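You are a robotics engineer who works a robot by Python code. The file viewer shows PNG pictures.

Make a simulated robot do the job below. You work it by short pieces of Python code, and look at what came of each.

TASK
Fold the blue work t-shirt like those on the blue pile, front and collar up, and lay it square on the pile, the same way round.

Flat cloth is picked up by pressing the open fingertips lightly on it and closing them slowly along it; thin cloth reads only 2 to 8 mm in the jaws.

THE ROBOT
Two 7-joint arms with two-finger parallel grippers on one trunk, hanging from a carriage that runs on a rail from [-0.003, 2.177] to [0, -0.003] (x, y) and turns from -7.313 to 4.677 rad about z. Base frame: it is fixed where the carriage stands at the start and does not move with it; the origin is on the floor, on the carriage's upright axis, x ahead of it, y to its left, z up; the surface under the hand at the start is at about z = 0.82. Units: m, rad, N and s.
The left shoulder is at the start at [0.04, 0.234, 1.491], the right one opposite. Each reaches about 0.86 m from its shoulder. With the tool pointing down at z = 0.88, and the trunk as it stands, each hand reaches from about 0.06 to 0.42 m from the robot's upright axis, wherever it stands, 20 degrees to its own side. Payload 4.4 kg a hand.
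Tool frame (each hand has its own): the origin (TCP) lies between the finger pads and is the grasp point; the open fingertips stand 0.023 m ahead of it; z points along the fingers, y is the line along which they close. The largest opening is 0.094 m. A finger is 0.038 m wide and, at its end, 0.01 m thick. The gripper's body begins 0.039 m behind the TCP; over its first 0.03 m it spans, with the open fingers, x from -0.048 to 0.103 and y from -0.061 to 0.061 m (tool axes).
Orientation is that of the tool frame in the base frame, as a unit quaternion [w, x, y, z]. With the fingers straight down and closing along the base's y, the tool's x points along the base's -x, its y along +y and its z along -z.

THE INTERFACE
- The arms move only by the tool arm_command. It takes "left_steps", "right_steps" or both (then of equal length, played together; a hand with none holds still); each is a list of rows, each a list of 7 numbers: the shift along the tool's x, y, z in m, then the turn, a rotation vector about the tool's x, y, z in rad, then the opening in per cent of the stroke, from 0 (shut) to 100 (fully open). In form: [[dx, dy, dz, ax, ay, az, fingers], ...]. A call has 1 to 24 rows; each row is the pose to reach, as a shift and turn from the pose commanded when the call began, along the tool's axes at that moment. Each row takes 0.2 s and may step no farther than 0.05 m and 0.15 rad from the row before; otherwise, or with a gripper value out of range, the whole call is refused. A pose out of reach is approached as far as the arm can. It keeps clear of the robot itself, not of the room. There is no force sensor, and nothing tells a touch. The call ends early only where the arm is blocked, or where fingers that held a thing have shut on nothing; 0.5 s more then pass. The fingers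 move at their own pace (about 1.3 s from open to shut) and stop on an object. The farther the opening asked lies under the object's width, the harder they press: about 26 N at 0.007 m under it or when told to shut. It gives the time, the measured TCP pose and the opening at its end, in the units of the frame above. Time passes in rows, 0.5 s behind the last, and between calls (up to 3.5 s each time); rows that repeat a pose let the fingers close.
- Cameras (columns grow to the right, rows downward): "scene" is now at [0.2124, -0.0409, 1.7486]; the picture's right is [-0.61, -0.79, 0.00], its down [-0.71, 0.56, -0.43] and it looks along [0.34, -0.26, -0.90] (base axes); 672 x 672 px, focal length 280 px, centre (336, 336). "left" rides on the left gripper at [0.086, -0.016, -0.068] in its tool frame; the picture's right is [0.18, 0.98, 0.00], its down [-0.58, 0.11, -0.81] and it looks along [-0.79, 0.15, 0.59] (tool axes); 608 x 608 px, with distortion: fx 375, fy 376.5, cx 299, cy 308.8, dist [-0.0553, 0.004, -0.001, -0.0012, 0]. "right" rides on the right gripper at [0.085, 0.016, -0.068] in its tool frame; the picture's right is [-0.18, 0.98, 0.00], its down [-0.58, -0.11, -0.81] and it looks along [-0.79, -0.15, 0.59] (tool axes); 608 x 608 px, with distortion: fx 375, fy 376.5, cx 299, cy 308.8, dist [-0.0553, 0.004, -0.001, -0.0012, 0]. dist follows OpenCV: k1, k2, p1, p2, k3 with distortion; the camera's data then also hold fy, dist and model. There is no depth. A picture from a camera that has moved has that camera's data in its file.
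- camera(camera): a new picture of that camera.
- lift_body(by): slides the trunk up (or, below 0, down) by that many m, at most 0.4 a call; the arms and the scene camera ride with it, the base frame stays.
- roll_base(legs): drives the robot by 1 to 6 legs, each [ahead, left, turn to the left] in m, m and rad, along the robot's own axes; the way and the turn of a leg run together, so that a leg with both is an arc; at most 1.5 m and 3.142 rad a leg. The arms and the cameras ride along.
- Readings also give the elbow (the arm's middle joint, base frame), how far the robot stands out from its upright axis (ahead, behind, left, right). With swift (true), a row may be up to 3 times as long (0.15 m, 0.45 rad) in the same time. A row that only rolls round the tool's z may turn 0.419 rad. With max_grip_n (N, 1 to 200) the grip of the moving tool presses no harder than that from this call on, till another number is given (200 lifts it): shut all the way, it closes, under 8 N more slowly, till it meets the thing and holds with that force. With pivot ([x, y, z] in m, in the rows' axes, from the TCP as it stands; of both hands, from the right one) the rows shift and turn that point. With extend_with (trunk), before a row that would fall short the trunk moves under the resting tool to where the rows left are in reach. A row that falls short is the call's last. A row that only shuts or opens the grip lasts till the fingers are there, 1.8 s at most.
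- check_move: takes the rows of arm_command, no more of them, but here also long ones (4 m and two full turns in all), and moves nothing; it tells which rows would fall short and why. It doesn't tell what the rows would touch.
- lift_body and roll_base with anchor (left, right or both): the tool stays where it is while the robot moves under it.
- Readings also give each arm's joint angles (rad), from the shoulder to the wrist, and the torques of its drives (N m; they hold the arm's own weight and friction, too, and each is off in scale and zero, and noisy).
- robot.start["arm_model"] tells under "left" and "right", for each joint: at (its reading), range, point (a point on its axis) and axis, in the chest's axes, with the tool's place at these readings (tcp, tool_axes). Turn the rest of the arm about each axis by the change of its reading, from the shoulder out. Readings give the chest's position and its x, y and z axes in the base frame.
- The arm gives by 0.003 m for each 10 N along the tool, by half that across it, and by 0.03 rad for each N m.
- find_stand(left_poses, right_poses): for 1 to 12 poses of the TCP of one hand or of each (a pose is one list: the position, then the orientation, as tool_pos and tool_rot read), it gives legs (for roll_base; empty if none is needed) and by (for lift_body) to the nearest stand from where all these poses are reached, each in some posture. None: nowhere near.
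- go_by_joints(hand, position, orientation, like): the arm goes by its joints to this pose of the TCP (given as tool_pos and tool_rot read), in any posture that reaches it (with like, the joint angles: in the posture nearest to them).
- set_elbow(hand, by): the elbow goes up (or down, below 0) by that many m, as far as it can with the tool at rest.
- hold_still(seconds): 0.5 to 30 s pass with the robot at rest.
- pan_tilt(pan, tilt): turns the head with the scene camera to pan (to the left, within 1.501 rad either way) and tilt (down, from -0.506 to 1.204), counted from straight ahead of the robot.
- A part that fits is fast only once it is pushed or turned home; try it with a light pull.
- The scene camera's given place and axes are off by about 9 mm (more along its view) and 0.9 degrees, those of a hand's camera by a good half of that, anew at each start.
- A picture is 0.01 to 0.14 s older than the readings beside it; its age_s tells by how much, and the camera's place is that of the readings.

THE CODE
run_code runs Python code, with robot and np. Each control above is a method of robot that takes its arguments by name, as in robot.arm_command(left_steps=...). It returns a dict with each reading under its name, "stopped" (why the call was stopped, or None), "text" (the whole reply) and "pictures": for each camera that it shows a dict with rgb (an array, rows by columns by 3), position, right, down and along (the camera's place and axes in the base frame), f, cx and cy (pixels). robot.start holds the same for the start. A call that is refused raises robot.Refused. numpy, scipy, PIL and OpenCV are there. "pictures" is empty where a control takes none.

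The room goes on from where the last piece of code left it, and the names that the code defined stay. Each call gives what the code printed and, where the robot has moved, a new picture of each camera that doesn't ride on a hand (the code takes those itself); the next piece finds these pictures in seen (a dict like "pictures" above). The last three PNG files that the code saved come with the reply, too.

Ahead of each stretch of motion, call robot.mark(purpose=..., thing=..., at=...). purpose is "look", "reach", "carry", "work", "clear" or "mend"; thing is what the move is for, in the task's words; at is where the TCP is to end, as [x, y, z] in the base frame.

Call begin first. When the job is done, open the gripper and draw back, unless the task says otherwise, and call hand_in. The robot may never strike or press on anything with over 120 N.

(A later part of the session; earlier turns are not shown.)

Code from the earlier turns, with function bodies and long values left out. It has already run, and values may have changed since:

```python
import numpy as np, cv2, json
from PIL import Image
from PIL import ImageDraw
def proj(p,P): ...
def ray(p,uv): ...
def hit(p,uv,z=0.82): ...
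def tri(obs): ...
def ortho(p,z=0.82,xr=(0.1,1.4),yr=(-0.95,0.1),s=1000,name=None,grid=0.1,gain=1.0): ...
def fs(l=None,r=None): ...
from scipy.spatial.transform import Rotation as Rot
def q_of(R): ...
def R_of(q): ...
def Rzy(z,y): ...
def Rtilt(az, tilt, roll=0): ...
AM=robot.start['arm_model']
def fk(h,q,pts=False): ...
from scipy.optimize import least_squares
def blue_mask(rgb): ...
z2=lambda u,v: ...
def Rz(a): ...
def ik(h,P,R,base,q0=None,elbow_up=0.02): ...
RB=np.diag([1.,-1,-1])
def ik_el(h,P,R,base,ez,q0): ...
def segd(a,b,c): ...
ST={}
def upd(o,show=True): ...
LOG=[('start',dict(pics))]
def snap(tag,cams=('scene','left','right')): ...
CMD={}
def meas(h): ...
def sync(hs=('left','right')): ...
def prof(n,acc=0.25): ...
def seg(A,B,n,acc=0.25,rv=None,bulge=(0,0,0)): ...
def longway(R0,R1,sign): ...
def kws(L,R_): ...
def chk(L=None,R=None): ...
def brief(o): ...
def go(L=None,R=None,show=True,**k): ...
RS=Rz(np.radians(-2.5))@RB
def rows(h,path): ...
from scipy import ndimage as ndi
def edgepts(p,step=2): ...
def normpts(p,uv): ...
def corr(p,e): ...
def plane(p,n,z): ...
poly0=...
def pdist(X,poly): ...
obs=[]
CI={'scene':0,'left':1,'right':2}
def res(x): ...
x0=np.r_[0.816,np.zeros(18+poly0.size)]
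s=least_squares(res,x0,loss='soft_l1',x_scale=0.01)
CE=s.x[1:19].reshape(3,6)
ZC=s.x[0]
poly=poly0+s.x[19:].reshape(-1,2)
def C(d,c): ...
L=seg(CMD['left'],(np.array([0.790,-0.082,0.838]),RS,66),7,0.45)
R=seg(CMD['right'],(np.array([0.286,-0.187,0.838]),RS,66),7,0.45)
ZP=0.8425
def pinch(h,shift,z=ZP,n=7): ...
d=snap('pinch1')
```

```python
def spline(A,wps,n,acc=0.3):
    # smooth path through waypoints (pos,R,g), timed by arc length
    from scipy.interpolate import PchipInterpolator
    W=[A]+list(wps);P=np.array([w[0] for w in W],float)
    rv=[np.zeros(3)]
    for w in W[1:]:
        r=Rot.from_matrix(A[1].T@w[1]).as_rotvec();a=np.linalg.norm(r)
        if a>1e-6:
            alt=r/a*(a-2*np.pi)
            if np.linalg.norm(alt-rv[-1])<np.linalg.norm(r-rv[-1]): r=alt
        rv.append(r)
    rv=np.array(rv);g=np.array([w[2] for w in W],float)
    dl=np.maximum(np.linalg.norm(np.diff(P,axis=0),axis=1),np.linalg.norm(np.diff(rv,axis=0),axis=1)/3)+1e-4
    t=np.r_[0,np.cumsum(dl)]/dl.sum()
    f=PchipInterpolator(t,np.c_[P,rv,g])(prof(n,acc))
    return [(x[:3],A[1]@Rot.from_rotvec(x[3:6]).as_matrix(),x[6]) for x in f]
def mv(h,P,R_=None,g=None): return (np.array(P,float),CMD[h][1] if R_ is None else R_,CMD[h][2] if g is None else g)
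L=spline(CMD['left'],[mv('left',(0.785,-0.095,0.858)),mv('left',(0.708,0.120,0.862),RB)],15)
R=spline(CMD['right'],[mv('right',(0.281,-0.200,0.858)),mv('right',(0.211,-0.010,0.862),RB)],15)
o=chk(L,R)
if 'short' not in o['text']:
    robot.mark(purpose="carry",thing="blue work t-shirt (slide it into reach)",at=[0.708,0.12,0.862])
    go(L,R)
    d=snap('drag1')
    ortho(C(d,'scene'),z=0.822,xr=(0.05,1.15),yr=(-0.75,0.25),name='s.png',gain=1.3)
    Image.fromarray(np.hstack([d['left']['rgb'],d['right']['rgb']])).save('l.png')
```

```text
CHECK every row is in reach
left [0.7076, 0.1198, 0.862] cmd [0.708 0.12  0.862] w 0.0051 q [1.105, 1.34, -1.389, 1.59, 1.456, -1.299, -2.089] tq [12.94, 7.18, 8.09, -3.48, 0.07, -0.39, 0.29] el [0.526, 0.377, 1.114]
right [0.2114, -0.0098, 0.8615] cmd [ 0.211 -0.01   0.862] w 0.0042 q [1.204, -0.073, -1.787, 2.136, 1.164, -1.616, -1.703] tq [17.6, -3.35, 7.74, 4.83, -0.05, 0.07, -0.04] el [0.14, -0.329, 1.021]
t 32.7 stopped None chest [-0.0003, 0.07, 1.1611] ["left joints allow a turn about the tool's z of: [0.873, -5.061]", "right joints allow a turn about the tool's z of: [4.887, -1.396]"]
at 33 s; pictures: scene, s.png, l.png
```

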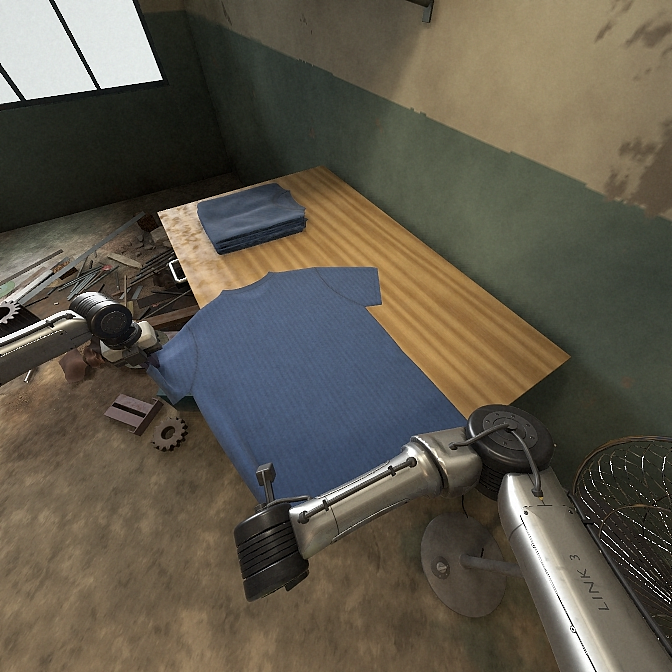

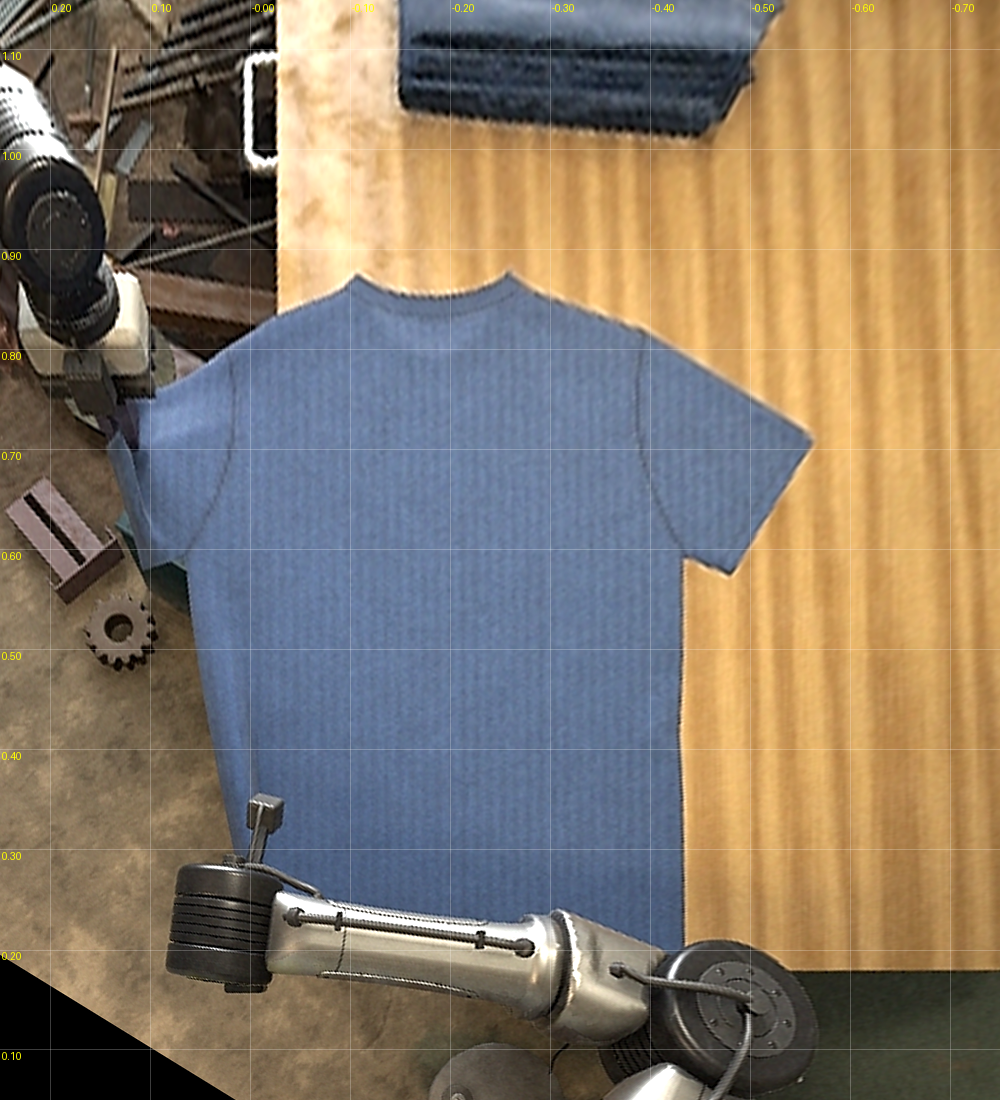

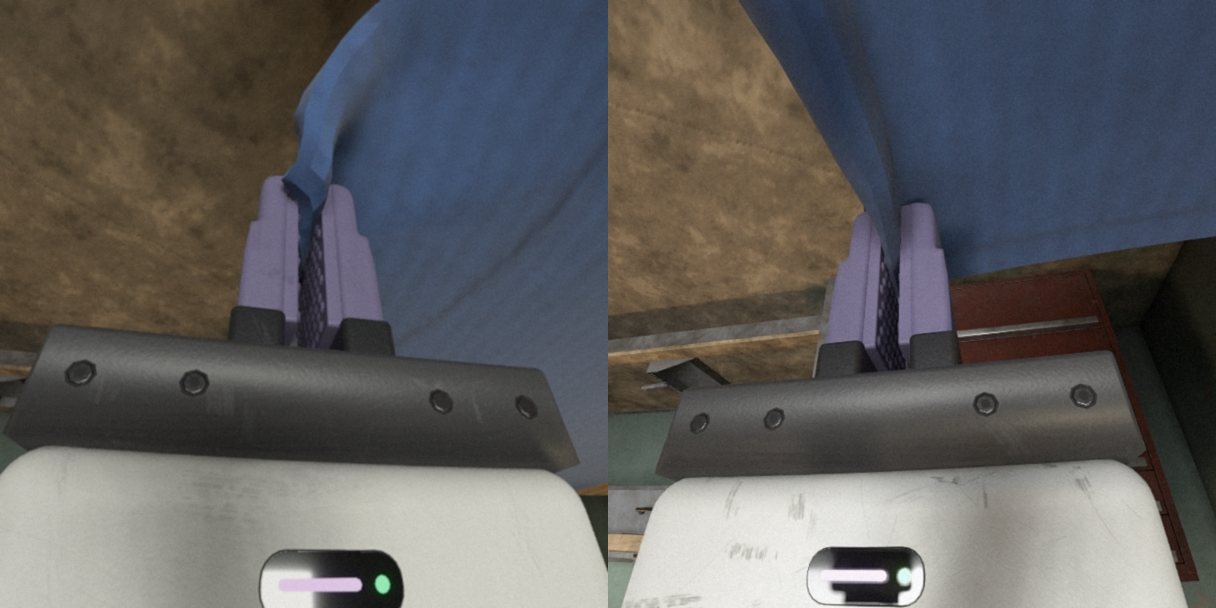

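```python
def crop(p,box,k,gain=1.5,gridstep=10):
    I=Image.fromarray(np.clip(p['rgb']*gain,0,255).astype(np.uint8)).crop(box).resize(((box[2]-box[0])*k,(box[3]-box[1])*k),Image.BICUBIC)
    Dr=ImageDraw.Draw(I,'RGBA')
    for u in range(-(-box[0]//gridstep)*gridstep,box[2],gridstep):
        x=(u-box[0]+0.5)*k;Dr.line([(x,0),(x,I.height)],fill=(255,255,255,40));Dr.text((x+2,2),str(u),fill=(255,255,0,255))
    for v in range(-(-box[1]//gridstep)*gridstep,box[3],gridstep):
        y=(v-box[1]+0.5)*k;Dr.line([(0,y),(I.width,y)],fill=(255,255,255,40));Dr.text((2,y+2),str(v),fill=(255,255,0,255))
    return I
LG=dict(LOG)
ims=[ortho(C(LG[t],'scene'),z=0.875,xr=(0.95,1.4),yr=(-0.6,-0.08),s=1000,gain=1.6,grid=0.05) for t in('start','turned','drag1')]
Image.fromarray(np.hstack([np.array(i) for i in ims])).save('s.png')
crop(LG['drag1']['scene'],(400,400,672,672),4,2.0,20).save('l.png')
crop(LG['turned']['scene'],(340,280,540,460),5,2.0,20).save('r.png')
```

```text
at 33 s; pictures: s.png, l.png, r.png
```

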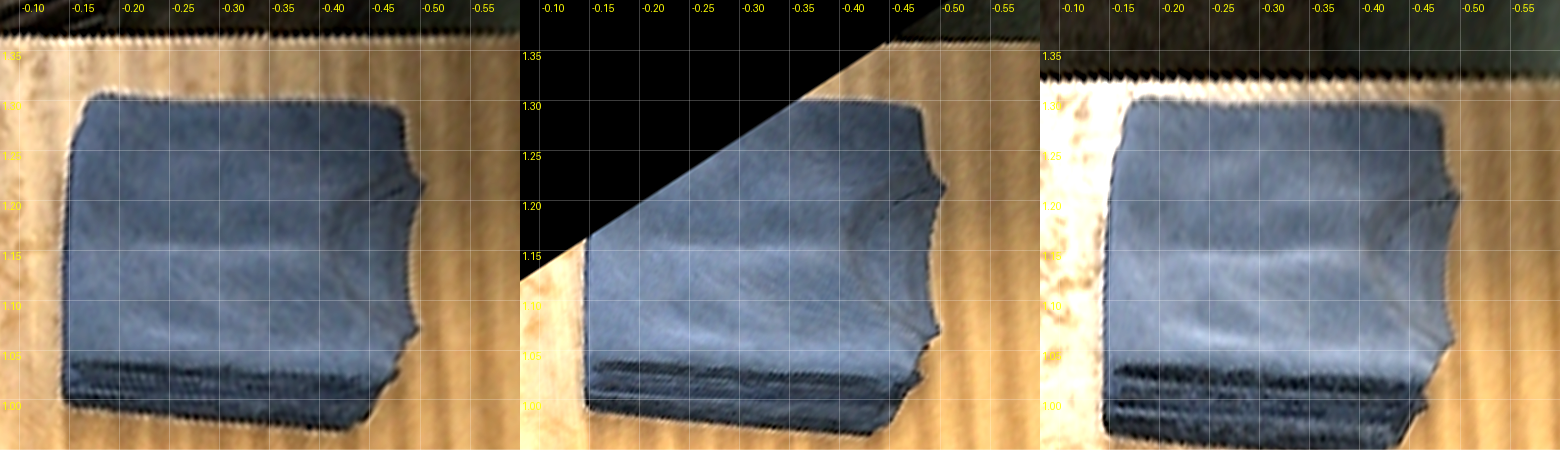

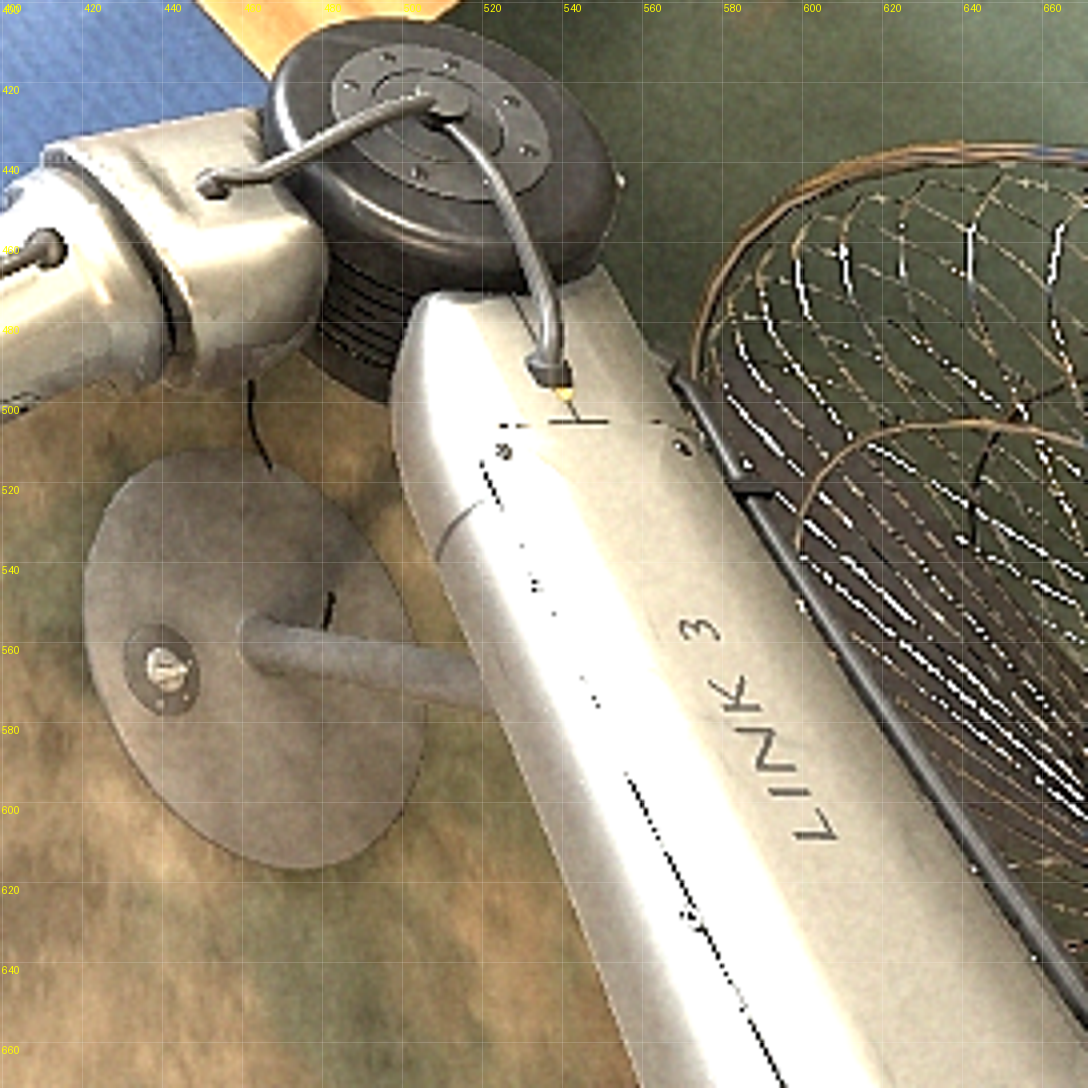

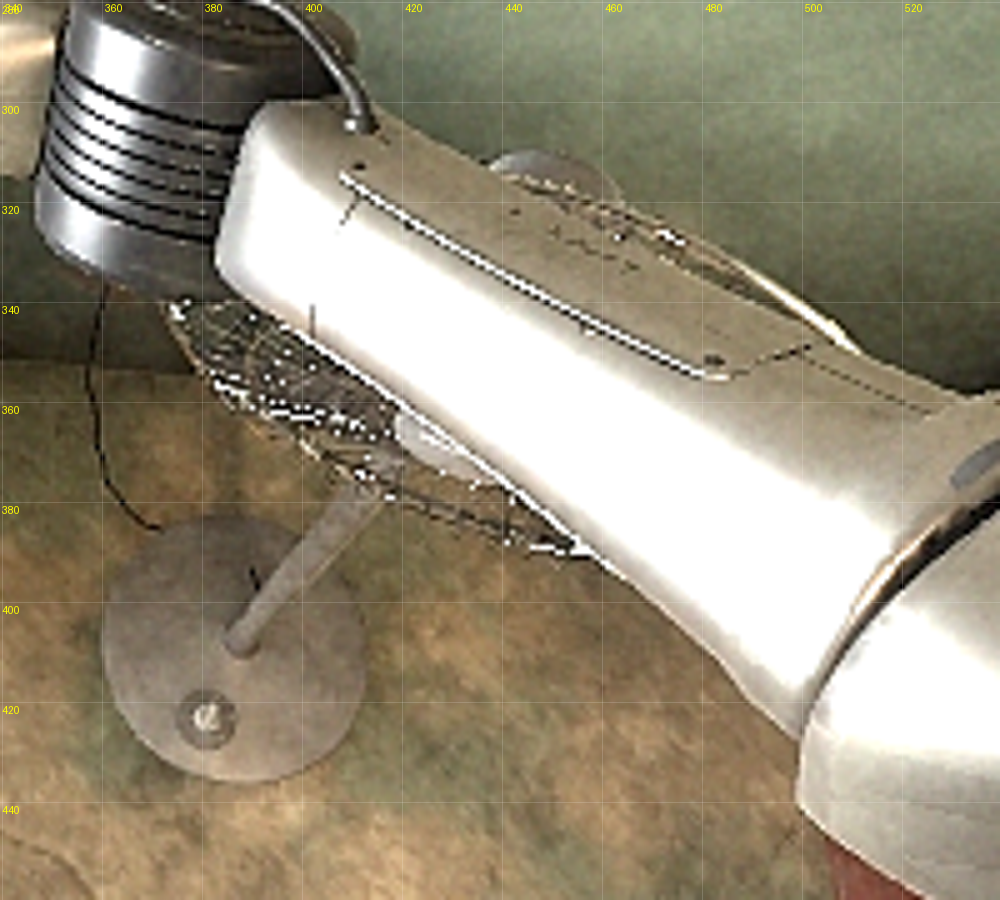

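```python
fo=[(C(LG['start'],'scene'),[(492,435),(497,413),(510,401),(530,402),(555,413),(578,425),(503,470),(510,488)]),
    (C(LG['drag1'],'scene'),[(573,490),(580,467),(600,445),(620,438),(640,436),(670,438)]),
    (C(LG['turned'],'scene'),[(374,340),(383,358),(400,369),(415,377),(510,349),(490,335),(470,323)])]
def circ(x):
    c=x[:3];yaw,pit,r=x[3:];M=Rz(yaw)@Rot.from_euler('y',-pit).as_matrix();t=np.linspace(0,2*np.pi,1500)
    return c+r*(np.outer(np.cos(t),M[:,1])+np.outer(np.sin(t),M[:,2]))
def fr(x):
    P=circ(x);return np.concatenate([np.linalg.norm(proj(p,P)[None]-np.array(u)[:,None],axis=-1).min(1) for p,u in fo])
s=least_squares(fr,[-0.14,-0.43,0.87,1.6,0.1,0.2],x_scale=[.01,.01,.01,.05,.05,.01],diff_step=1e-2);print(np.round(s.x,3),np.round(s.fun,1))
print(tri([(fo[0][0],(536,480)),(fo[2][0],(427,370))]))
FX=s.x;P=circ(FX);print(P.min(0),P.max(0))
def Rx(a): return Rot.from_euler('x',a).as_matrix()
def Ry(a): return Rot.from_euler('y',a).as_matrix()
def tip2tcp(T,R_): return np.array(T,float)-0.023*R_[:,2]
def foldpath(h,T1,hgt,R1,n,acc=0.3):
    P0,R0,g=CMD[h];T0=P0+0.023*R0[:,2];T1=np.array(T1,float);rv=Rot.from_matrix(R0.T@R1).as_rotvec();out=[]
    for a in prof(n,acc):
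        th=np.pi*a;b=(1-np.cos(th))/2
        T=T0+(T1-T0)*b+np.array([0,0,hgt*np.sin(th)]);R_=R0@Rot.from_rotvec(rv*a).as_matrix()
        out.append((tip2tcp(T,R_),R_,g))
    return out
L=foldpath('left',(0.708,-0.218,0.84),0.135,Rx(np.radians(18))@Ry(np.radians(-22))@RB,20)
R=foldpath('right',(0.211,-0.096,0.843),0.03,Rx(np.radians(42))@RB,20)
print(L[-1][1][:,2],R[-1][1][:,2])
chk(L,R)
base=(0.07,-0.802,1.16)
for ez in (1.02,1.1,1.2):
    q,e,er,PP=ik_el('right',R[-1][0],R[-1][1],base,ez,ST['right_joint angles']);print(np.round(q,2),np.round(PP[3],3),np.linalg.norm(P-PP[3],axis=1).min())
```

```text
[-0.127 -0.42   1.003  1.237  0.019  0.199] [0.9 2.9 0.7 1.  2.  0.4 1.  1.3 0.4 0.4 2.  1.8 0.9 0.7 2.7 1.  0.2 0.1
 1.7 0.2 1.6]
(array([-0.08672317, -0.36626925,  1.04221135]), [array([0.3, 2.9]), array([-1.6, -1.7])])
[-0.31456307 -0.48480681  0.80432902] [ 0.06055636 -0.35460874  1.20126292]
[ 0.37460659  0.28651557 -0.88180425] [-6.41976852e-18  6.69130606e-01 -7.43144825e-01]
CHECK every row is in reach
[ 1.17  0.46 -1.7   2.09  1.66 -0.97 -2.47] [-0.019 -0.449  1.02 ] 0.0863353497832926
[ 1.44  0.39 -2.    2.09  1.83 -0.68 -2.54] [ 0.019 -0.456  1.1  ] 0.024862313798280796
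[ 1.74  0.2  -2.34  2.09  2.36 -0.34 -2.94] [ 0.079 -0.424  1.2  ] 0.10345441226716148
at 33 s; pictures: scene
```

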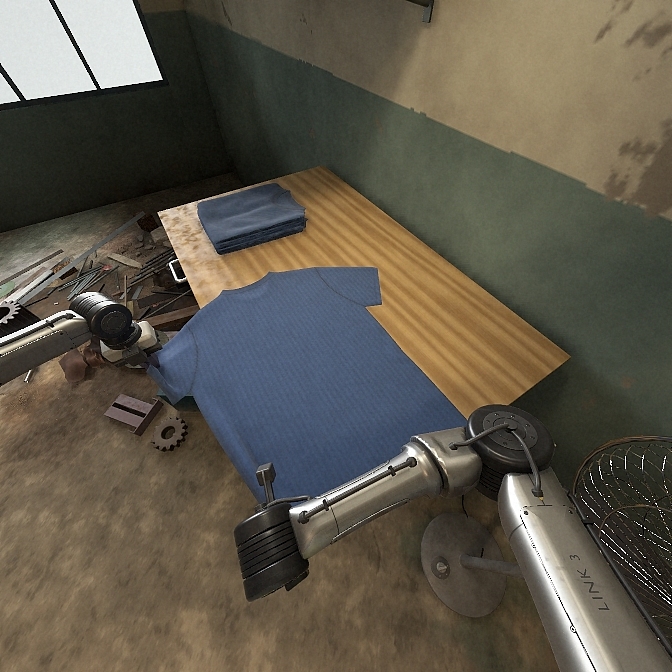

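```python
FM=Rz(FX[3])@Ry(-FX[4])
def fan_d(X):
    l=(np.atleast_2d(X)-FX[:3])@FM;rr=np.hypot(l[:,1],l[:,2]);th=0.06*np.sqrt(np.clip(1-(np.minimum(rr,0.2)/0.205)**4,0,1))
    return np.hypot(np.maximum(rr-0.2,0),np.maximum(np.abs(l[:,0])-th,0)).min()
def arm_fan(PP):
    t=np.linspace(0,1,12)[:,None];return fan_d(np.r_[PP[1]+t*(PP[3]-PP[1]),PP[3]+t*(PP[5]-PP[3])])
def getbase():
    ax=np.array(ST['chest axes']);return (ST['chest position'][1],np.arctan2(ax[0][1],ax[0][0]),ST['chest position'][2])
def simpath(h,q,path,base=None):
    by,hd,cz=base or getbase();B=Rz(hd);o=np.array([0,by,cz]);q=np.array(q,float);rg=np.array(AM[h]['range']);out=[]
    for P,R_,g in path:
        Pc=B.T@(np.array(P)-o);Rc=B.T@R_
        for it in range(25):
            T,Rt,PP,A=fk(h,q,True);e=np.r_[Pc-T,Rot.from_matrix(Rc@Rt.T).as_rotvec()*0.3]
            if np.linalg.norm(e)<2e-4: break
            J=np.r_[np.cross(A,T-PP).T,A.T*0.3]
            dq=J.T@np.linalg.solve(J@J.T+1e-4*np.eye(6),e)
            fr_=~(((q<=rg[:,0]+0.021)&(dq<0))|((q>=rg[:,1]-0.021)&(dq>0)));J=J*fr_
            dq=J.T@np.linalg.solve(J@J.T+1e-4*np.eye(6),e)
            q=np.clip(q+dq*min(1,0.2/np.abs(dq).max()),rg[:,0]+0.02,rg[:,1]-0.02)
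        out.append((q.copy(),np.linalg.norm(e),PP@B.T+o))
    return out
qp=[1.3,0.293,-1.717,1.89,1.253,-1.445,-2.264]
o_=simpath('right',qp,seg((np.array([0.2874,-0.2121,0.8456]),RS,0),(np.array([0.211,-0.01,0.862]),RB,0),15))
print('pred',np.round(o_[-1][0],2),np.round(o_[-1][2][3],3),'actual',ST['right_joint angles'],'fan at pinch',arm_fan(o_[0][2]))
for tilt in (25,42):
  R=foldpath('right',(0.211,-0.096,0.843),0.03,Rx(np.radians(tilt))@RB,20)
  for ez in (1.02,1.15,1.22,1.3):
    q,e,er,PP=ik_el('right',CMD['right'][0],CMD['right'][1],getbase(),ez,ST['right_joint angles'])
    o_=simpath('right',q,R);print(tilt,ez,np.round(PP[3],2),'->',np.round(o_[-1][2][3],2),np.round(o_[-1][0],2),'fan',round(min(arm_fan(x[2]) for x in o_),3))
```

```text
pred [ 1.19 -0.07 -1.78  2.14  1.16 -1.63 -1.71] [ 0.139 -0.329  1.019] actual [1.204, -0.073, -1.787, 2.136, 1.164, -1.616, -1.703] fan at pinch 0.010611736694442278
25 1.02 [ 0.14 -0.33  1.02] -> [ 0.01 -0.43  1.  ] [ 1.11  0.37 -1.6   2.16  1.35 -1.29 -2.19] fan 0.0
25 1.15 [ 0.18 -0.31  1.15] -> [ 0.05 -0.44  1.12] [ 1.49  0.29 -1.98  2.16  1.49 -0.88 -2.12] fan 0.026
25 1.22 [ 0.2  -0.27  1.22] -> [ 0.09 -0.42  1.18] [ 1.68  0.19 -2.17  2.16  1.57 -0.64 -2.11] fan 0.086
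25 1.3 [ 0.2  -0.25  1.24] -> [ 0.09 -0.41  1.2 ] [ 1.74  0.15 -2.23  2.16  1.6  -0.56 -2.11] fan 0.105
42 1.02 [ 0.14 -0.33  1.02] -> [-0.04 -0.43  0.97] [ 0.99  0.47 -1.5   2.09  1.57 -1.15 -2.46] fan 0.0
42 1.15 [ 0.18 -0.31  1.15] -> [ 0.   -0.46  1.07] [ 1.34  0.43 -1.89  2.09  1.76 -0.79 -2.5 ] fan 0.0
42 1.22 [ 0.2  -0.27  1.22] -> [ 0.03 -0.45  1.12] [ 1.49  0.37 -2.06  2.09  1.88 -0.62 -2.57] fan 0.0
42 1.3 [ 0.2  -0.25  1.24] -> [ 0.03 -0.45  1.13] [ 1.52  0.35 -2.1   2.09  1.92 -0.59 -2.59] fan 0.008
at 33 s; pictures: none, as the robot has not moved
```

```python
robot.mark(purpose="work",thing="blue work t-shirt (fold the near side in)",at=[0.70,-0.225,0.86])
o=upd(robot.set_elbow(hand='right',by=0.21),False);brief(o)
R=foldpath('right',(0.211,-0.098,0.843),0.03,Rx(np.radians(27))@RB,18)
L=foldpath('left',(0.708,-0.218,0.84),0.135,Rx(np.radians(18))@Ry(np.radians(-22))@RB,18)
o_=simpath('right',ST['right_joint angles'],R);cl=min(arm_fan(x[2]) for x in o_);print('fan',cl)
o=chk(L,R)
if 'short' not in o['text'] and cl>0.075:
    go(L,R)
    d=snap('fold1')
    ortho(C(d,'scene'),z=0.825,xr=(0.05,1.15),yr=(-0.75,0.25),name='s.png',gain=1.3)
    Image.fromarray(np.hstack([d['left']['rgb'],d['right']['rgb']])).save('l.png')
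```

```text
left [0.7076, 0.1194, 0.8618] cmd [0.708 0.12  0.862] w 0.0051 q [1.096, 1.34, -1.377, 1.59, 1.454, -1.304, -2.089] tq [13.39, 8.75, 8.01, -2.39, -0.1, -0.35, 0.23] el [0.526, 0.377, 1.113]
right [0.2117, -0.0094, 0.8615] cmd [ 0.211 -0.01   0.862] w 0.0042 q [1.815, -0.33, -2.135, 2.135, 1.421, -0.906, -1.496] tq [17.52, 2.51, 6.81, 1.05, -0.15, -0.04, -0.09] el [0.2, -0.264, 1.228]
t 34.8 stopped None chest [-0.0004, 0.0698, 1.1606] []
fan 0.08323423791440794
CHECK every row is in reach
left [0.6992, -0.2254, 0.8608] cmd [ 0.6994 -0.2246  0.8603] w 0.0051 q [1.318, 0.358, -1.525, 0.812, 0.972, -1.553, -1.894] tq [25.81, 1.23, 5.08, -1.3, -0.53, -0.46, 0.22] el [0.513, 0.023, 1.072]
right [0.212, -0.1079, 0.8629] cmd [ 0.211  -0.1084  0.8635] w 0.0042 q [1.587, 0.26, -2.087, 2.152, 1.571, -0.723, -2.168] tq [23.04, -0.08, 7.52, 3.29, 0.13, 0.65, -0.04] el [0.065, -0.436, 1.152]
t 39.0 stopped None chest [-0.0003, 0.0699, 1.161] ["left joints allow a turn about the tool's z of: [1.047, -5.236]", "right joints allow a turn about the tool's z of: [5.061, -0.698]"]
at 39 s; pictures: scene, s.png, l.png
```

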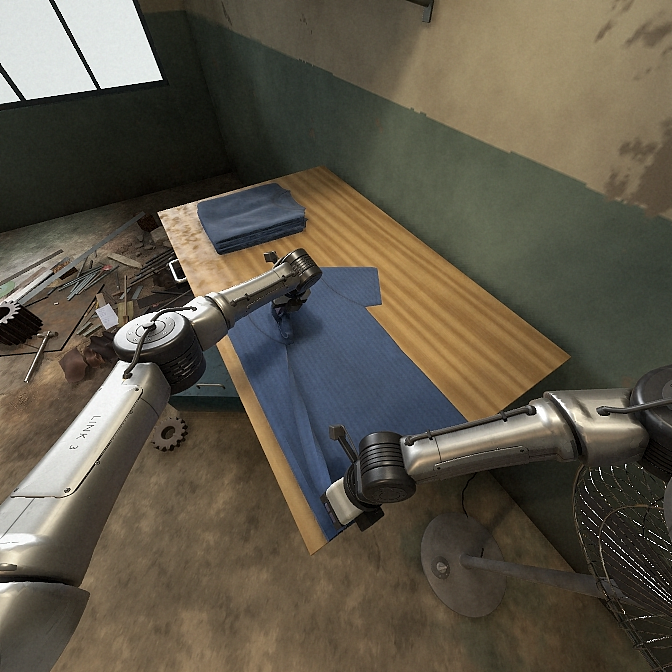

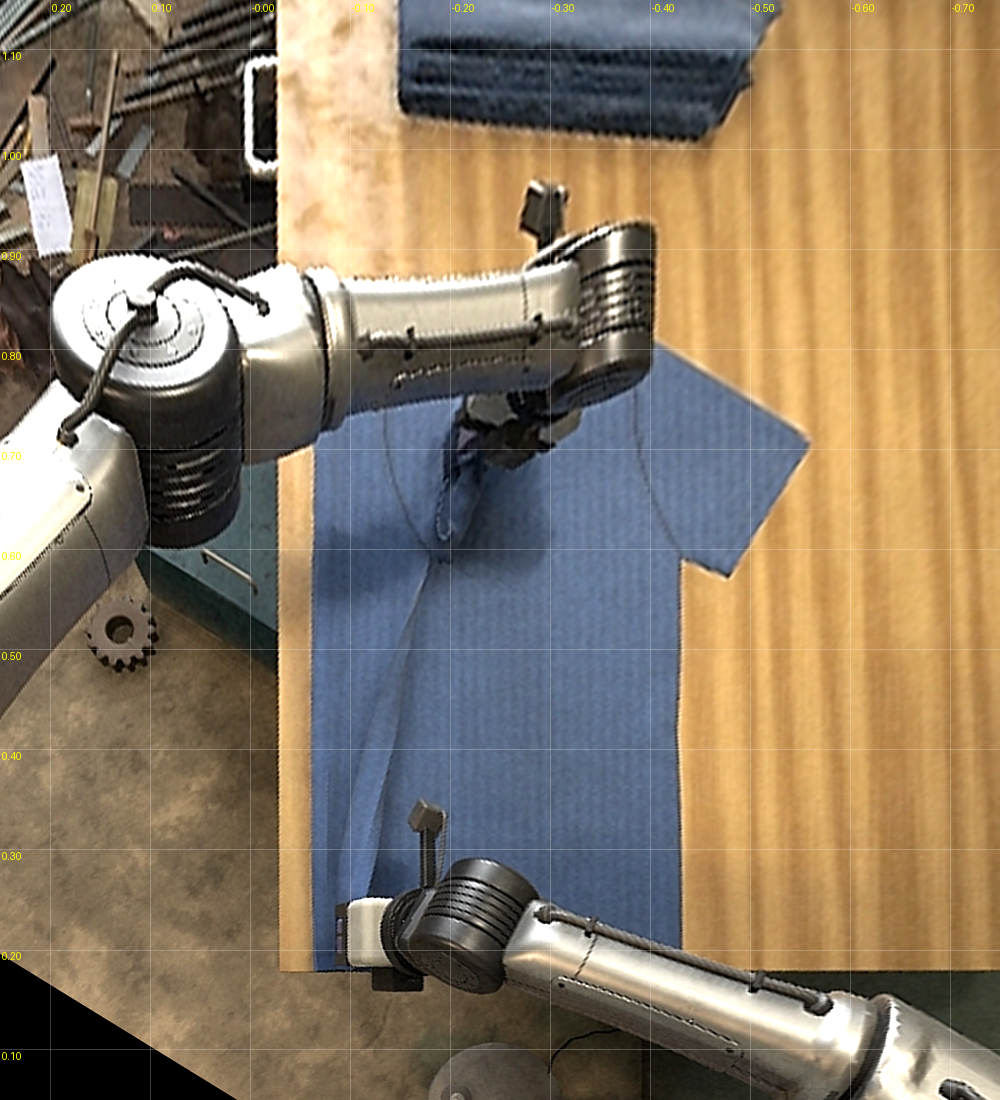

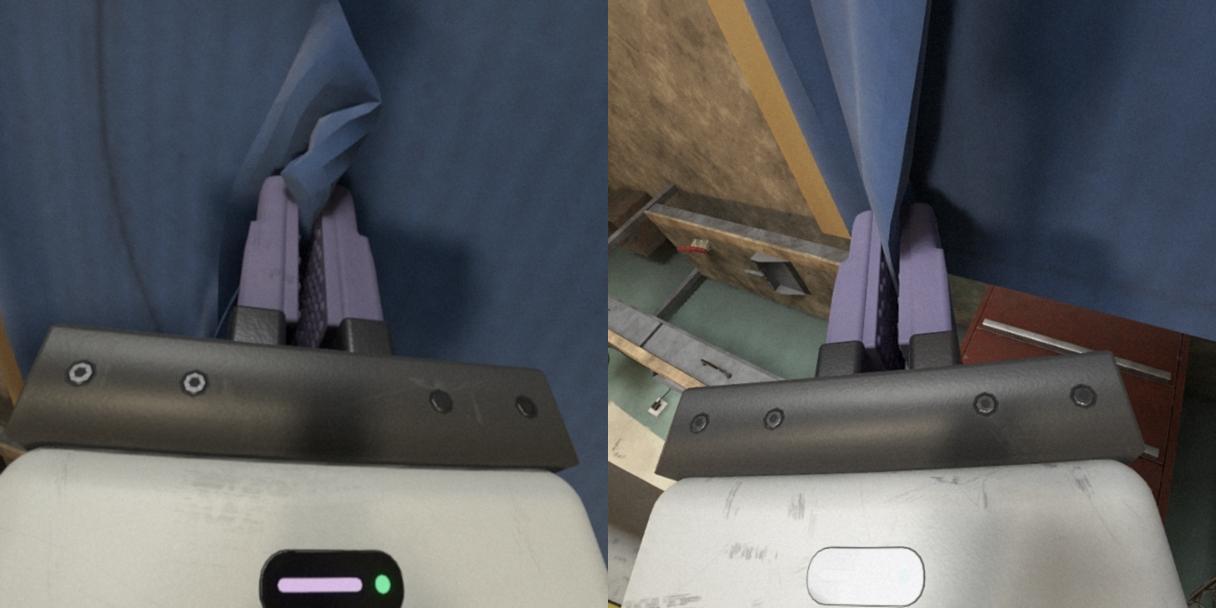

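```python
def foldpath0(A,T1,hgt,R1,n):
    CMD['tmp']=A; p_=foldpath('tmp',T1,hgt,R1,n); del CMD['tmp']; return p_
def reach_ex(h,P,R_,base):
    by,hd,cz=base;S=Rz(hd)@np.array([0.04,0.234 if h=='left' else -0.234,0])+[0,by,cz]
    return np.linalg.norm(np.array(P)-0.162*R_[:,2]-S)
for hd in (-55,-62,-70,-78):
  for cz in (1.16,1.22):
    base=(0,np.radians(hd),cz)
    s_=''
    for yaw,lean in((0,0),(0,20),(0,30),(-25,25),(-25,35)):
        R_=Rz(np.radians(yaw))@Ry(np.radians(-lean))@RB
        s_+=' %.3f'%reach_ex('left',tip2tcp((0.69,-0.50,0.822),R_),R_,base)
    for xr_ in (0.21,0.27):
        A=(np.array([xr_,-0.395,0.845]),RB,0)
        q,e,er,PP=ik_el('right',A[0],RB,base,1.4,ST['right_joint angles'])
        pa=seg(A,(np.array([xr_,-0.37,0.845]),RB,0),2)+foldpath0((np.array([xr_,-0.37,0.845]),RB,0),(xr_,-0.275,0.843),0.035,Rx(np.radians(-27))@RB,10)
        o_=simpath('right',q,pa,base)
        s_+=' | x%.2f e%.3f el%s fan %.3f err %.3f q7 %.2f'%(xr_,e,np.round(PP[3],2),min(arm_fan(x[2]) for x in o_),max(x[1] for x in o_),q[6])
    print(hd,cz,s_)
```

```text
-55 1.16  0.782 0.747 0.735 0.718 0.699 | x0.21 e0.000 el[ 0.03 -0.47  1.27] fan 0.076 err 0.000 q7 -2.60 | x0.27 e0.000 el[ 0.07 -0.44  1.26] fan 0.101 err 0.000 q7 -2.78
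-55 1.22  0.796 0.763 0.752 0.735 0.717 | x0.21 e0.000 el[ 0.03 -0.48  1.27] fan 0.086 err 0.000 q7 -2.53 | x0.27 e0.000 el[ 0.07 -0.45  1.26] fan 0.109 err 0.000 q7 -2.72
-62 1.16  0.755 0.720 0.707 0.691 0.672 | x0.21 e0.000 el[ 0.02 -0.44  1.27] fan 0.091 err 0.000 q7 -2.77 | x0.27 e0.000 el[ 0.06 -0.41  1.26] fan 0.113 err 0.000 q7 -2.94
-62 1.22  0.769 0.736 0.725 0.708 0.691 | x0.21 e0.000 el[ 0.02 -0.45  1.27] fan 0.090 err 0.000 q7 -2.69 | x0.27 e0.000 el[ 0.06 -0.42  1.26] fan 0.114 err 0.000 q7 -2.87
-70 1.16  0.725 0.690 0.677 0.661 0.642 | x0.21 e0.000 el[ 0.01 -0.41  1.27] fan 0.096 err 0.000 q7 -2.95 | x0.27 e0.000 el[ 0.02 -0.41  1.22] fan 0.071 err 0.000 q7 -2.95
-70 1.22  0.740 0.706 0.695 0.679 0.662 | x0.21 e0.000 el[ 0.01 -0.42  1.27] fan 0.092 err 0.000 q7 -2.87 | x0.27 e0.000 el[ 0.03 -0.41  1.23] fan 0.086 err 0.000 q7 -2.95
-78 1.16  0.699 0.662 0.649 0.634 0.615 | x0.21 e0.000 el[-0.04 -0.41  1.22] fan 0.042 err 0.000 q7 -2.95 | x0.27 e0.003 el[-0.03 -0.41  1.13] fan 0.000 err 0.000 q7 -2.95
-78 1.22  0.714 0.679 0.668 0.653 0.635 | x0.21 e0.000 el[-0.03 -0.41  1.23] fan 0.059 err 0.000 q7 -2.95 | x0.27 e0.005 el[-0.02 -0.4   1.16] fan 0.020 err 0.000 q7 -2.95
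at 39 s; pictures: none, as the robot has not moved
```

```python
RL2=Rz(np.radians(-12))@Ry(np.radians(-28))@RB
L=seg(CMD['left'],mv('left',CMD['left'][0]+[0,-0.012,0.003],None,36),4,0)
R=seg(CMD['right'],mv('right',CMD['right'][0]+[0,-0.012,0.003],Rx(np.radians(24))@RB,36),4,0)
L+=spline(L[-1],[(np.array([0.70,-0.275,0.868]),Rx(np.radians(5))@Ry(np.radians(-24))@RB,45),(np.array([0.72,-0.285,0.90]),Ry(np.radians(-26))@RB,56),(np.array([0.78,-0.22,0.93]),Rz(np.radians(20))@RL2,66)],12)
R+=spline(R[-1],[(np.array([0.214,-0.170,0.868]),Rx(np.radians(4))@RB,45),(np.array([0.24,-0.195,0.90]),RB,56),(np.array([0.342,-0.226,0.93]),Rz(np.radians(20))@RB,66)],12)
o_=simpath('right',ST['right_joint angles'],R);print([round(arm_fan(x[2]),3) for x in o_],np.round(o_[-1][0],2),np.round(o_[-1][2][3],2))
o=chk(L,R)
if 'short' not in o['text']:
    robot.mark(purpose="clear",thing="blue work t-shirt (near side fold)",at=[0.78,-0.22,0.93])
    go(L,R)
    d=snap('rel1')
    ortho(C(d,'scene'),z=0.825,xr=(0.05,1.15),yr=(-0.75,0.25),name='s.png',gain=1.3)
    Image.fromarray(np.hstack([d['left']['rgb'],d['right']['rgb']])).save('l.png')
```

```text
[np.float64(0.051), np.float64(0.052), np.float64(0.053), np.float64(0.054), np.float64(0.058), np.float64(0.067), np.float64(0.078), np.float64(0.09), np.float64(0.097), np.float64(0.107), np.float64(0.115), np.float64(0.118), np.float64(0.123), np.float64(0.128), np.float64(0.132), np.float64(0.134)] [ 1.82  0.11 -2.06  1.75  1.75 -1.09 -2.76] [ 0.1  -0.4   1.24]
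CHECK every row is in reach
left [0.7805, -0.22, 0.9305] cmd [ 0.78 -0.22  0.93] w 0.0621 q [1.395, 0.44, -1.435, 0.747, 0.946, -1.347, -1.824] tq [27.28, -0.46, 5.44, -1.92, -0.3, -0.18, 0.29] el [0.532, 0.046, 1.103]
right [0.3422, -0.2261, 0.9295] cmd [ 0.342 -0.226  0.93 ] w 0.0621 q [1.806, 0.117, -2.046, 1.742, 1.752, -1.101, -2.772] tq [27.57, 0.39, 8.46, -2.87, -0.13, 0.02, 0.01] el [0.104, -0.397, 1.234]
t 42.7 stopped None chest [-0.0003, 0.0701, 1.161] ["left joints allow a turn about the tool's z of: [1.222, -5.061]", "right joints allow a turn about the tool's z of: [6.109, -0.175]"]
at 43 s; pictures: scene, s.png, l.png
```

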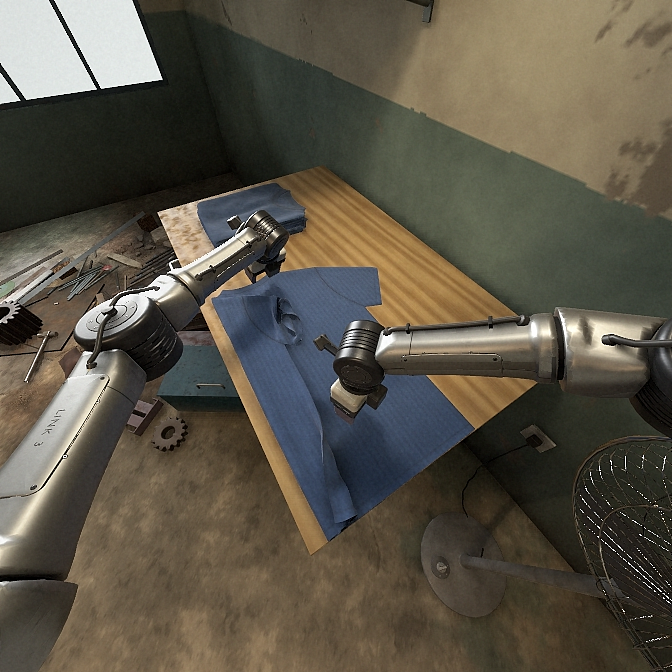

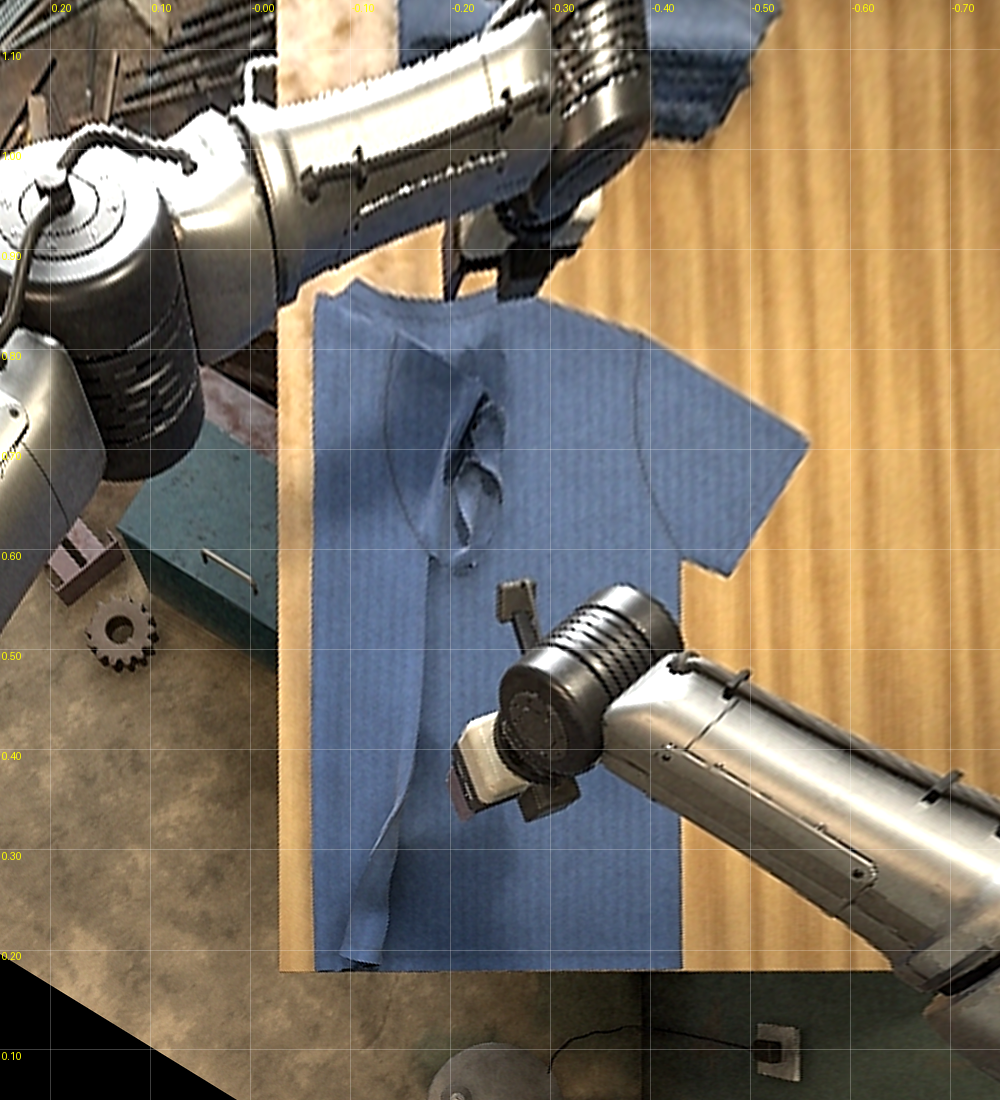

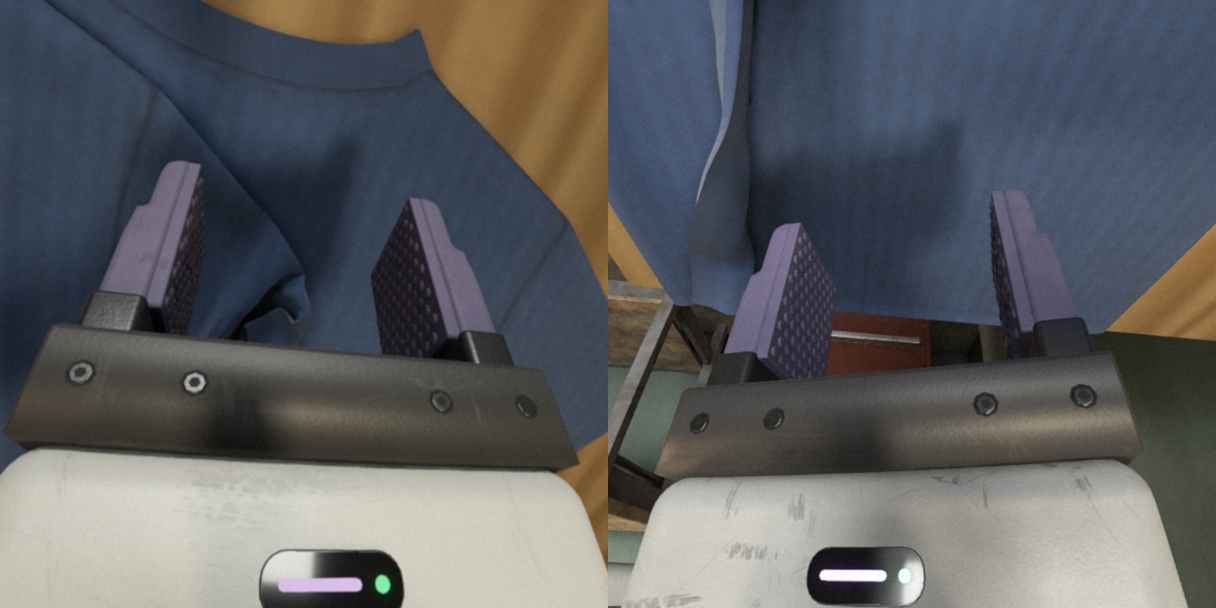

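```python
crop(d['scene'],(245,275,335,365),11,2.0).save('s.png')
crop(d['scene'],(290,400,400,550),7,2.0).save('l.png')
ortho(C(d,'right'),z=0.826,xr=(0.12,0.5),yr=(-0.46,0.0),s=2000,name='r.png',gain=1.3,grid=0.05)
```

```text
at 43 s; pictures: s.png, l.png, r.png
```

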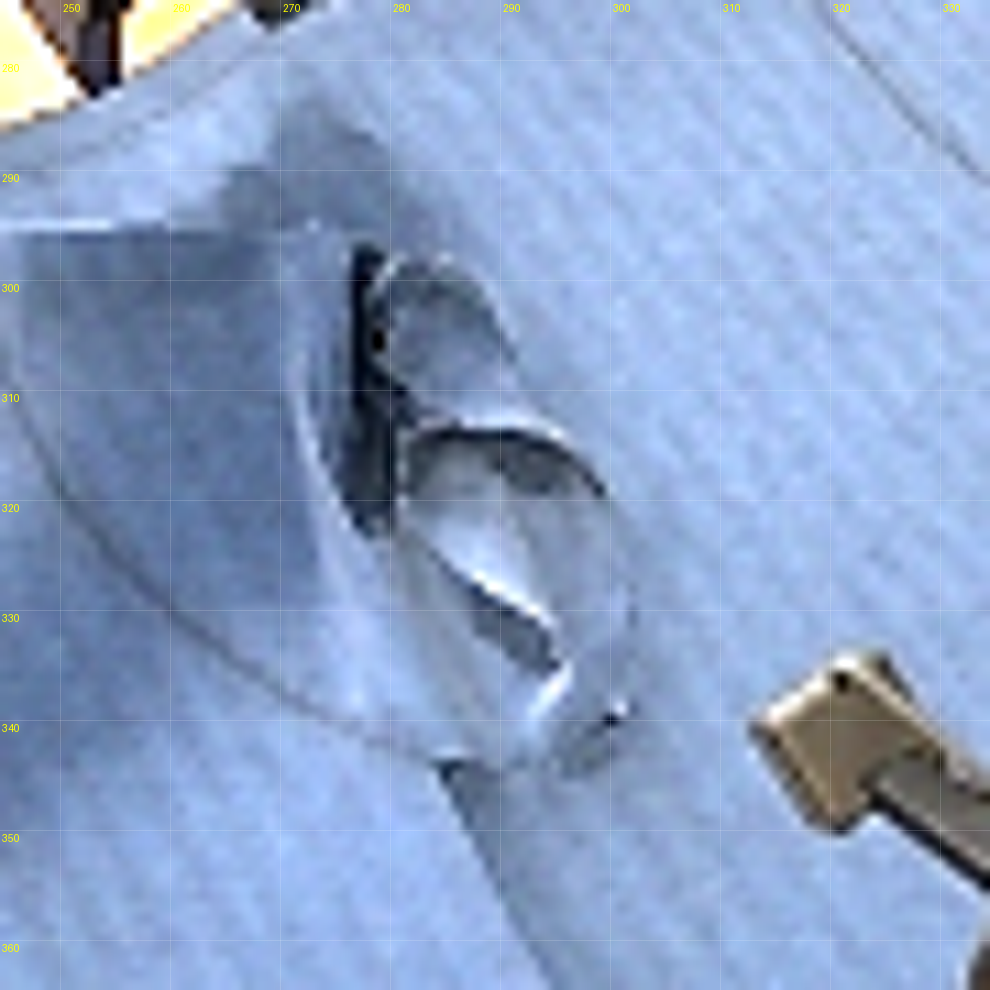

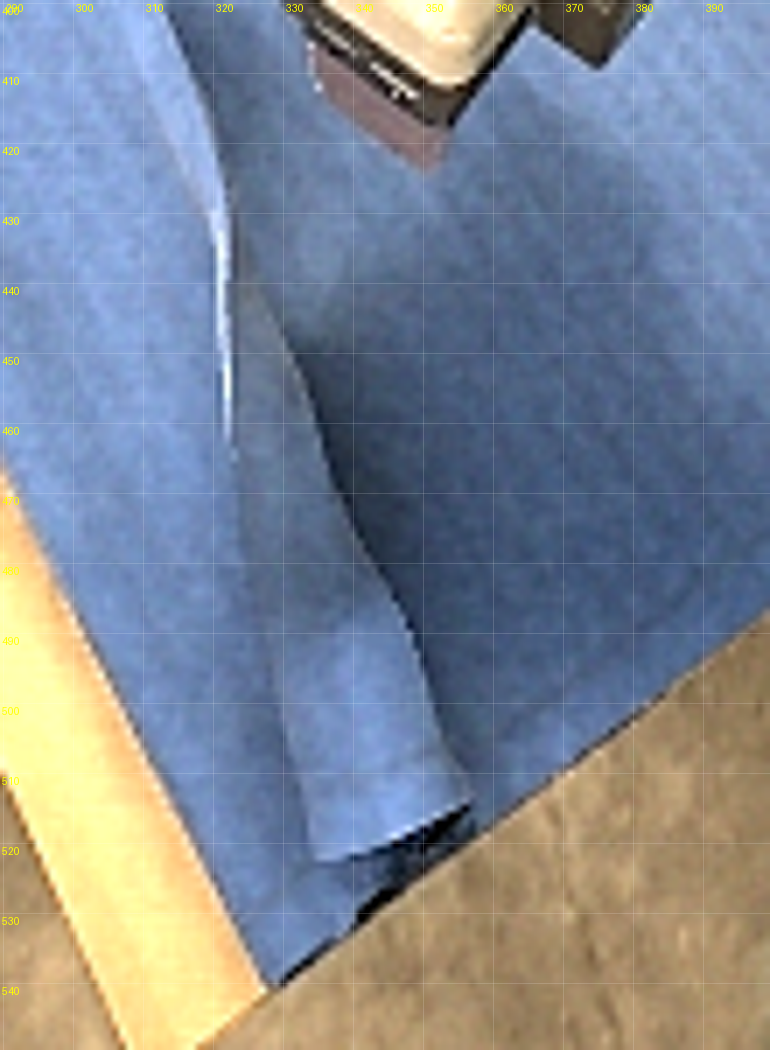

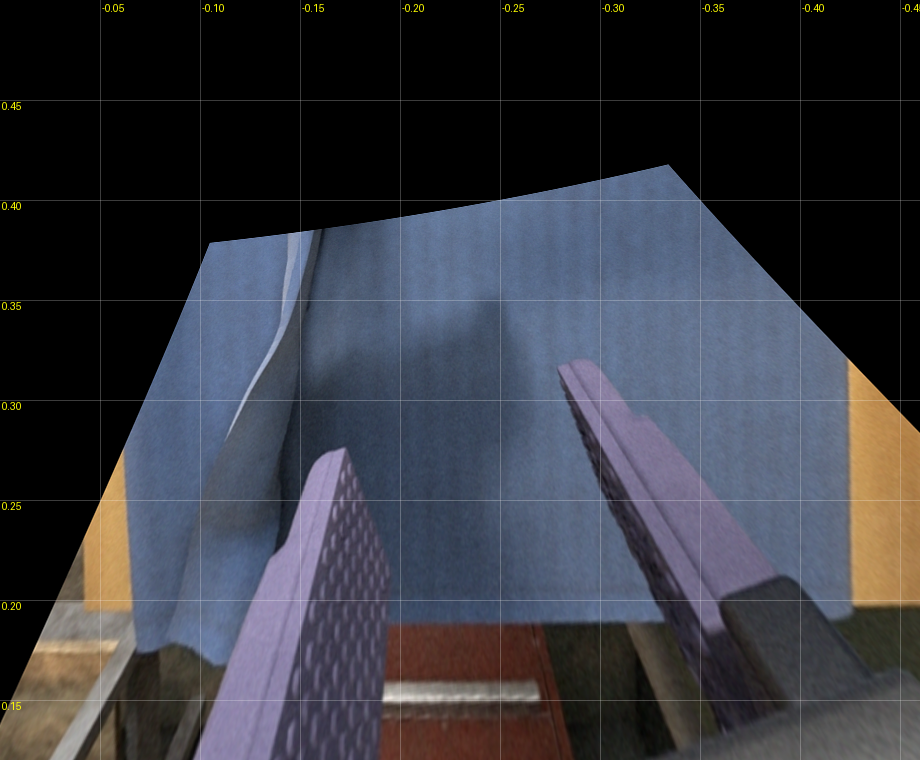

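```python
robot.mark(purpose="work",thing="blue work t-shirt (smooth the folded sleeve and hem)",at=[0.69,-0.31,0.86])
o=upd(robot.set_elbow(hand='right',by=0.08),False);print(o['right_elbow'],o['right_joint angles'])
def W(T,R_,g): return (tip2tcp(T,R_),R_,g)
RLs=Ry(np.radians(-14))@RB;RLe=Ry(np.radians(-24))@RB
L=spline(CMD['left'],[W((0.705,-0.165,0.868),RLs,14),W((0.70,-0.168,0.839),RLs,14)],10)
L+=spline(L[-1],[W((0.70,-0.25,0.839),Ry(np.radians(-17))@RB,14),W((0.70,-0.31,0.841),RLe,14),W((0.71,-0.305,0.89),RLe,14)],14)
R=spline(CMD['right'],[W((0.34,-0.10,0.868),RB,14),W((0.335,-0.098,0.832),RB,14)],10)
R+=spline(R[-1],[W((0.29,-0.132,0.8315),RB,14),W((0.215,-0.14,0.8315),RB,14),W((0.21,-0.185,0.833),RB,14),W((0.24,-0.205,0.885),RB,14)],14)
o_=simpath('right',ST['right_joint angles'],R);cl=min(arm_fan(x[2]) for x in o_);print(cl,np.round(o_[-1][0],2),np.round(o_[-1][2][3],2))
o=chk(L,R)
if 'short' not in o['text'] and cl>0.085:
    go(L,R)
    d=snap('smooth1')
    ortho(C(d,'scene'),z=0.825,xr=(0.05,1.15),yr=(-0.75,0.25),name='s.png',gain=1.3)
    Image.fromarray(np.hstack([d['left']['rgb'],d['right']['rgb']])).save('l.png')
```

```text
[0.128, -0.336, 1.312] [2.047, -0.061, -2.349, 1.742, 2.082, -0.78, -2.908]
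0.20659312065974586 [ 2.15 -0.05 -2.46  2.12  1.8  -0.55 -2.19] [ 0.11 -0.33  1.34]
CHECK every row is in reach
left [0.7006, -0.3051, 0.9114] cmd [ 0.7006 -0.305   0.911 ] w 0.0134 q [1.382, 0.264, -1.45, 0.693, 0.998, -1.346, -1.845] tq [27.51, -0.76, 4.72, -0.77, -0.26, -0.09, 0.14] el [0.497, -0.01, 1.096]
right [0.2403, -0.2044, 0.9076] cmd [ 0.24  -0.205  0.908] w 0.0122 q [1.901, 0.185, -2.201, 2.114, 1.581, -0.927, -2.121] tq [23.97, 1.15, 7.09, -1.18, -0.08, -0.12, -0.1] el [0.077, -0.41, 1.265]
t 48.9 stopped None chest [-0.0003, 0.07, 1.1615] ["left joints allow a turn about the tool's z of: [1.222, -5.061]", "right joints allow a turn about the tool's z of: [5.061, -0.873]"]
at 49 s; pictures: scene, s.png, l.png
```

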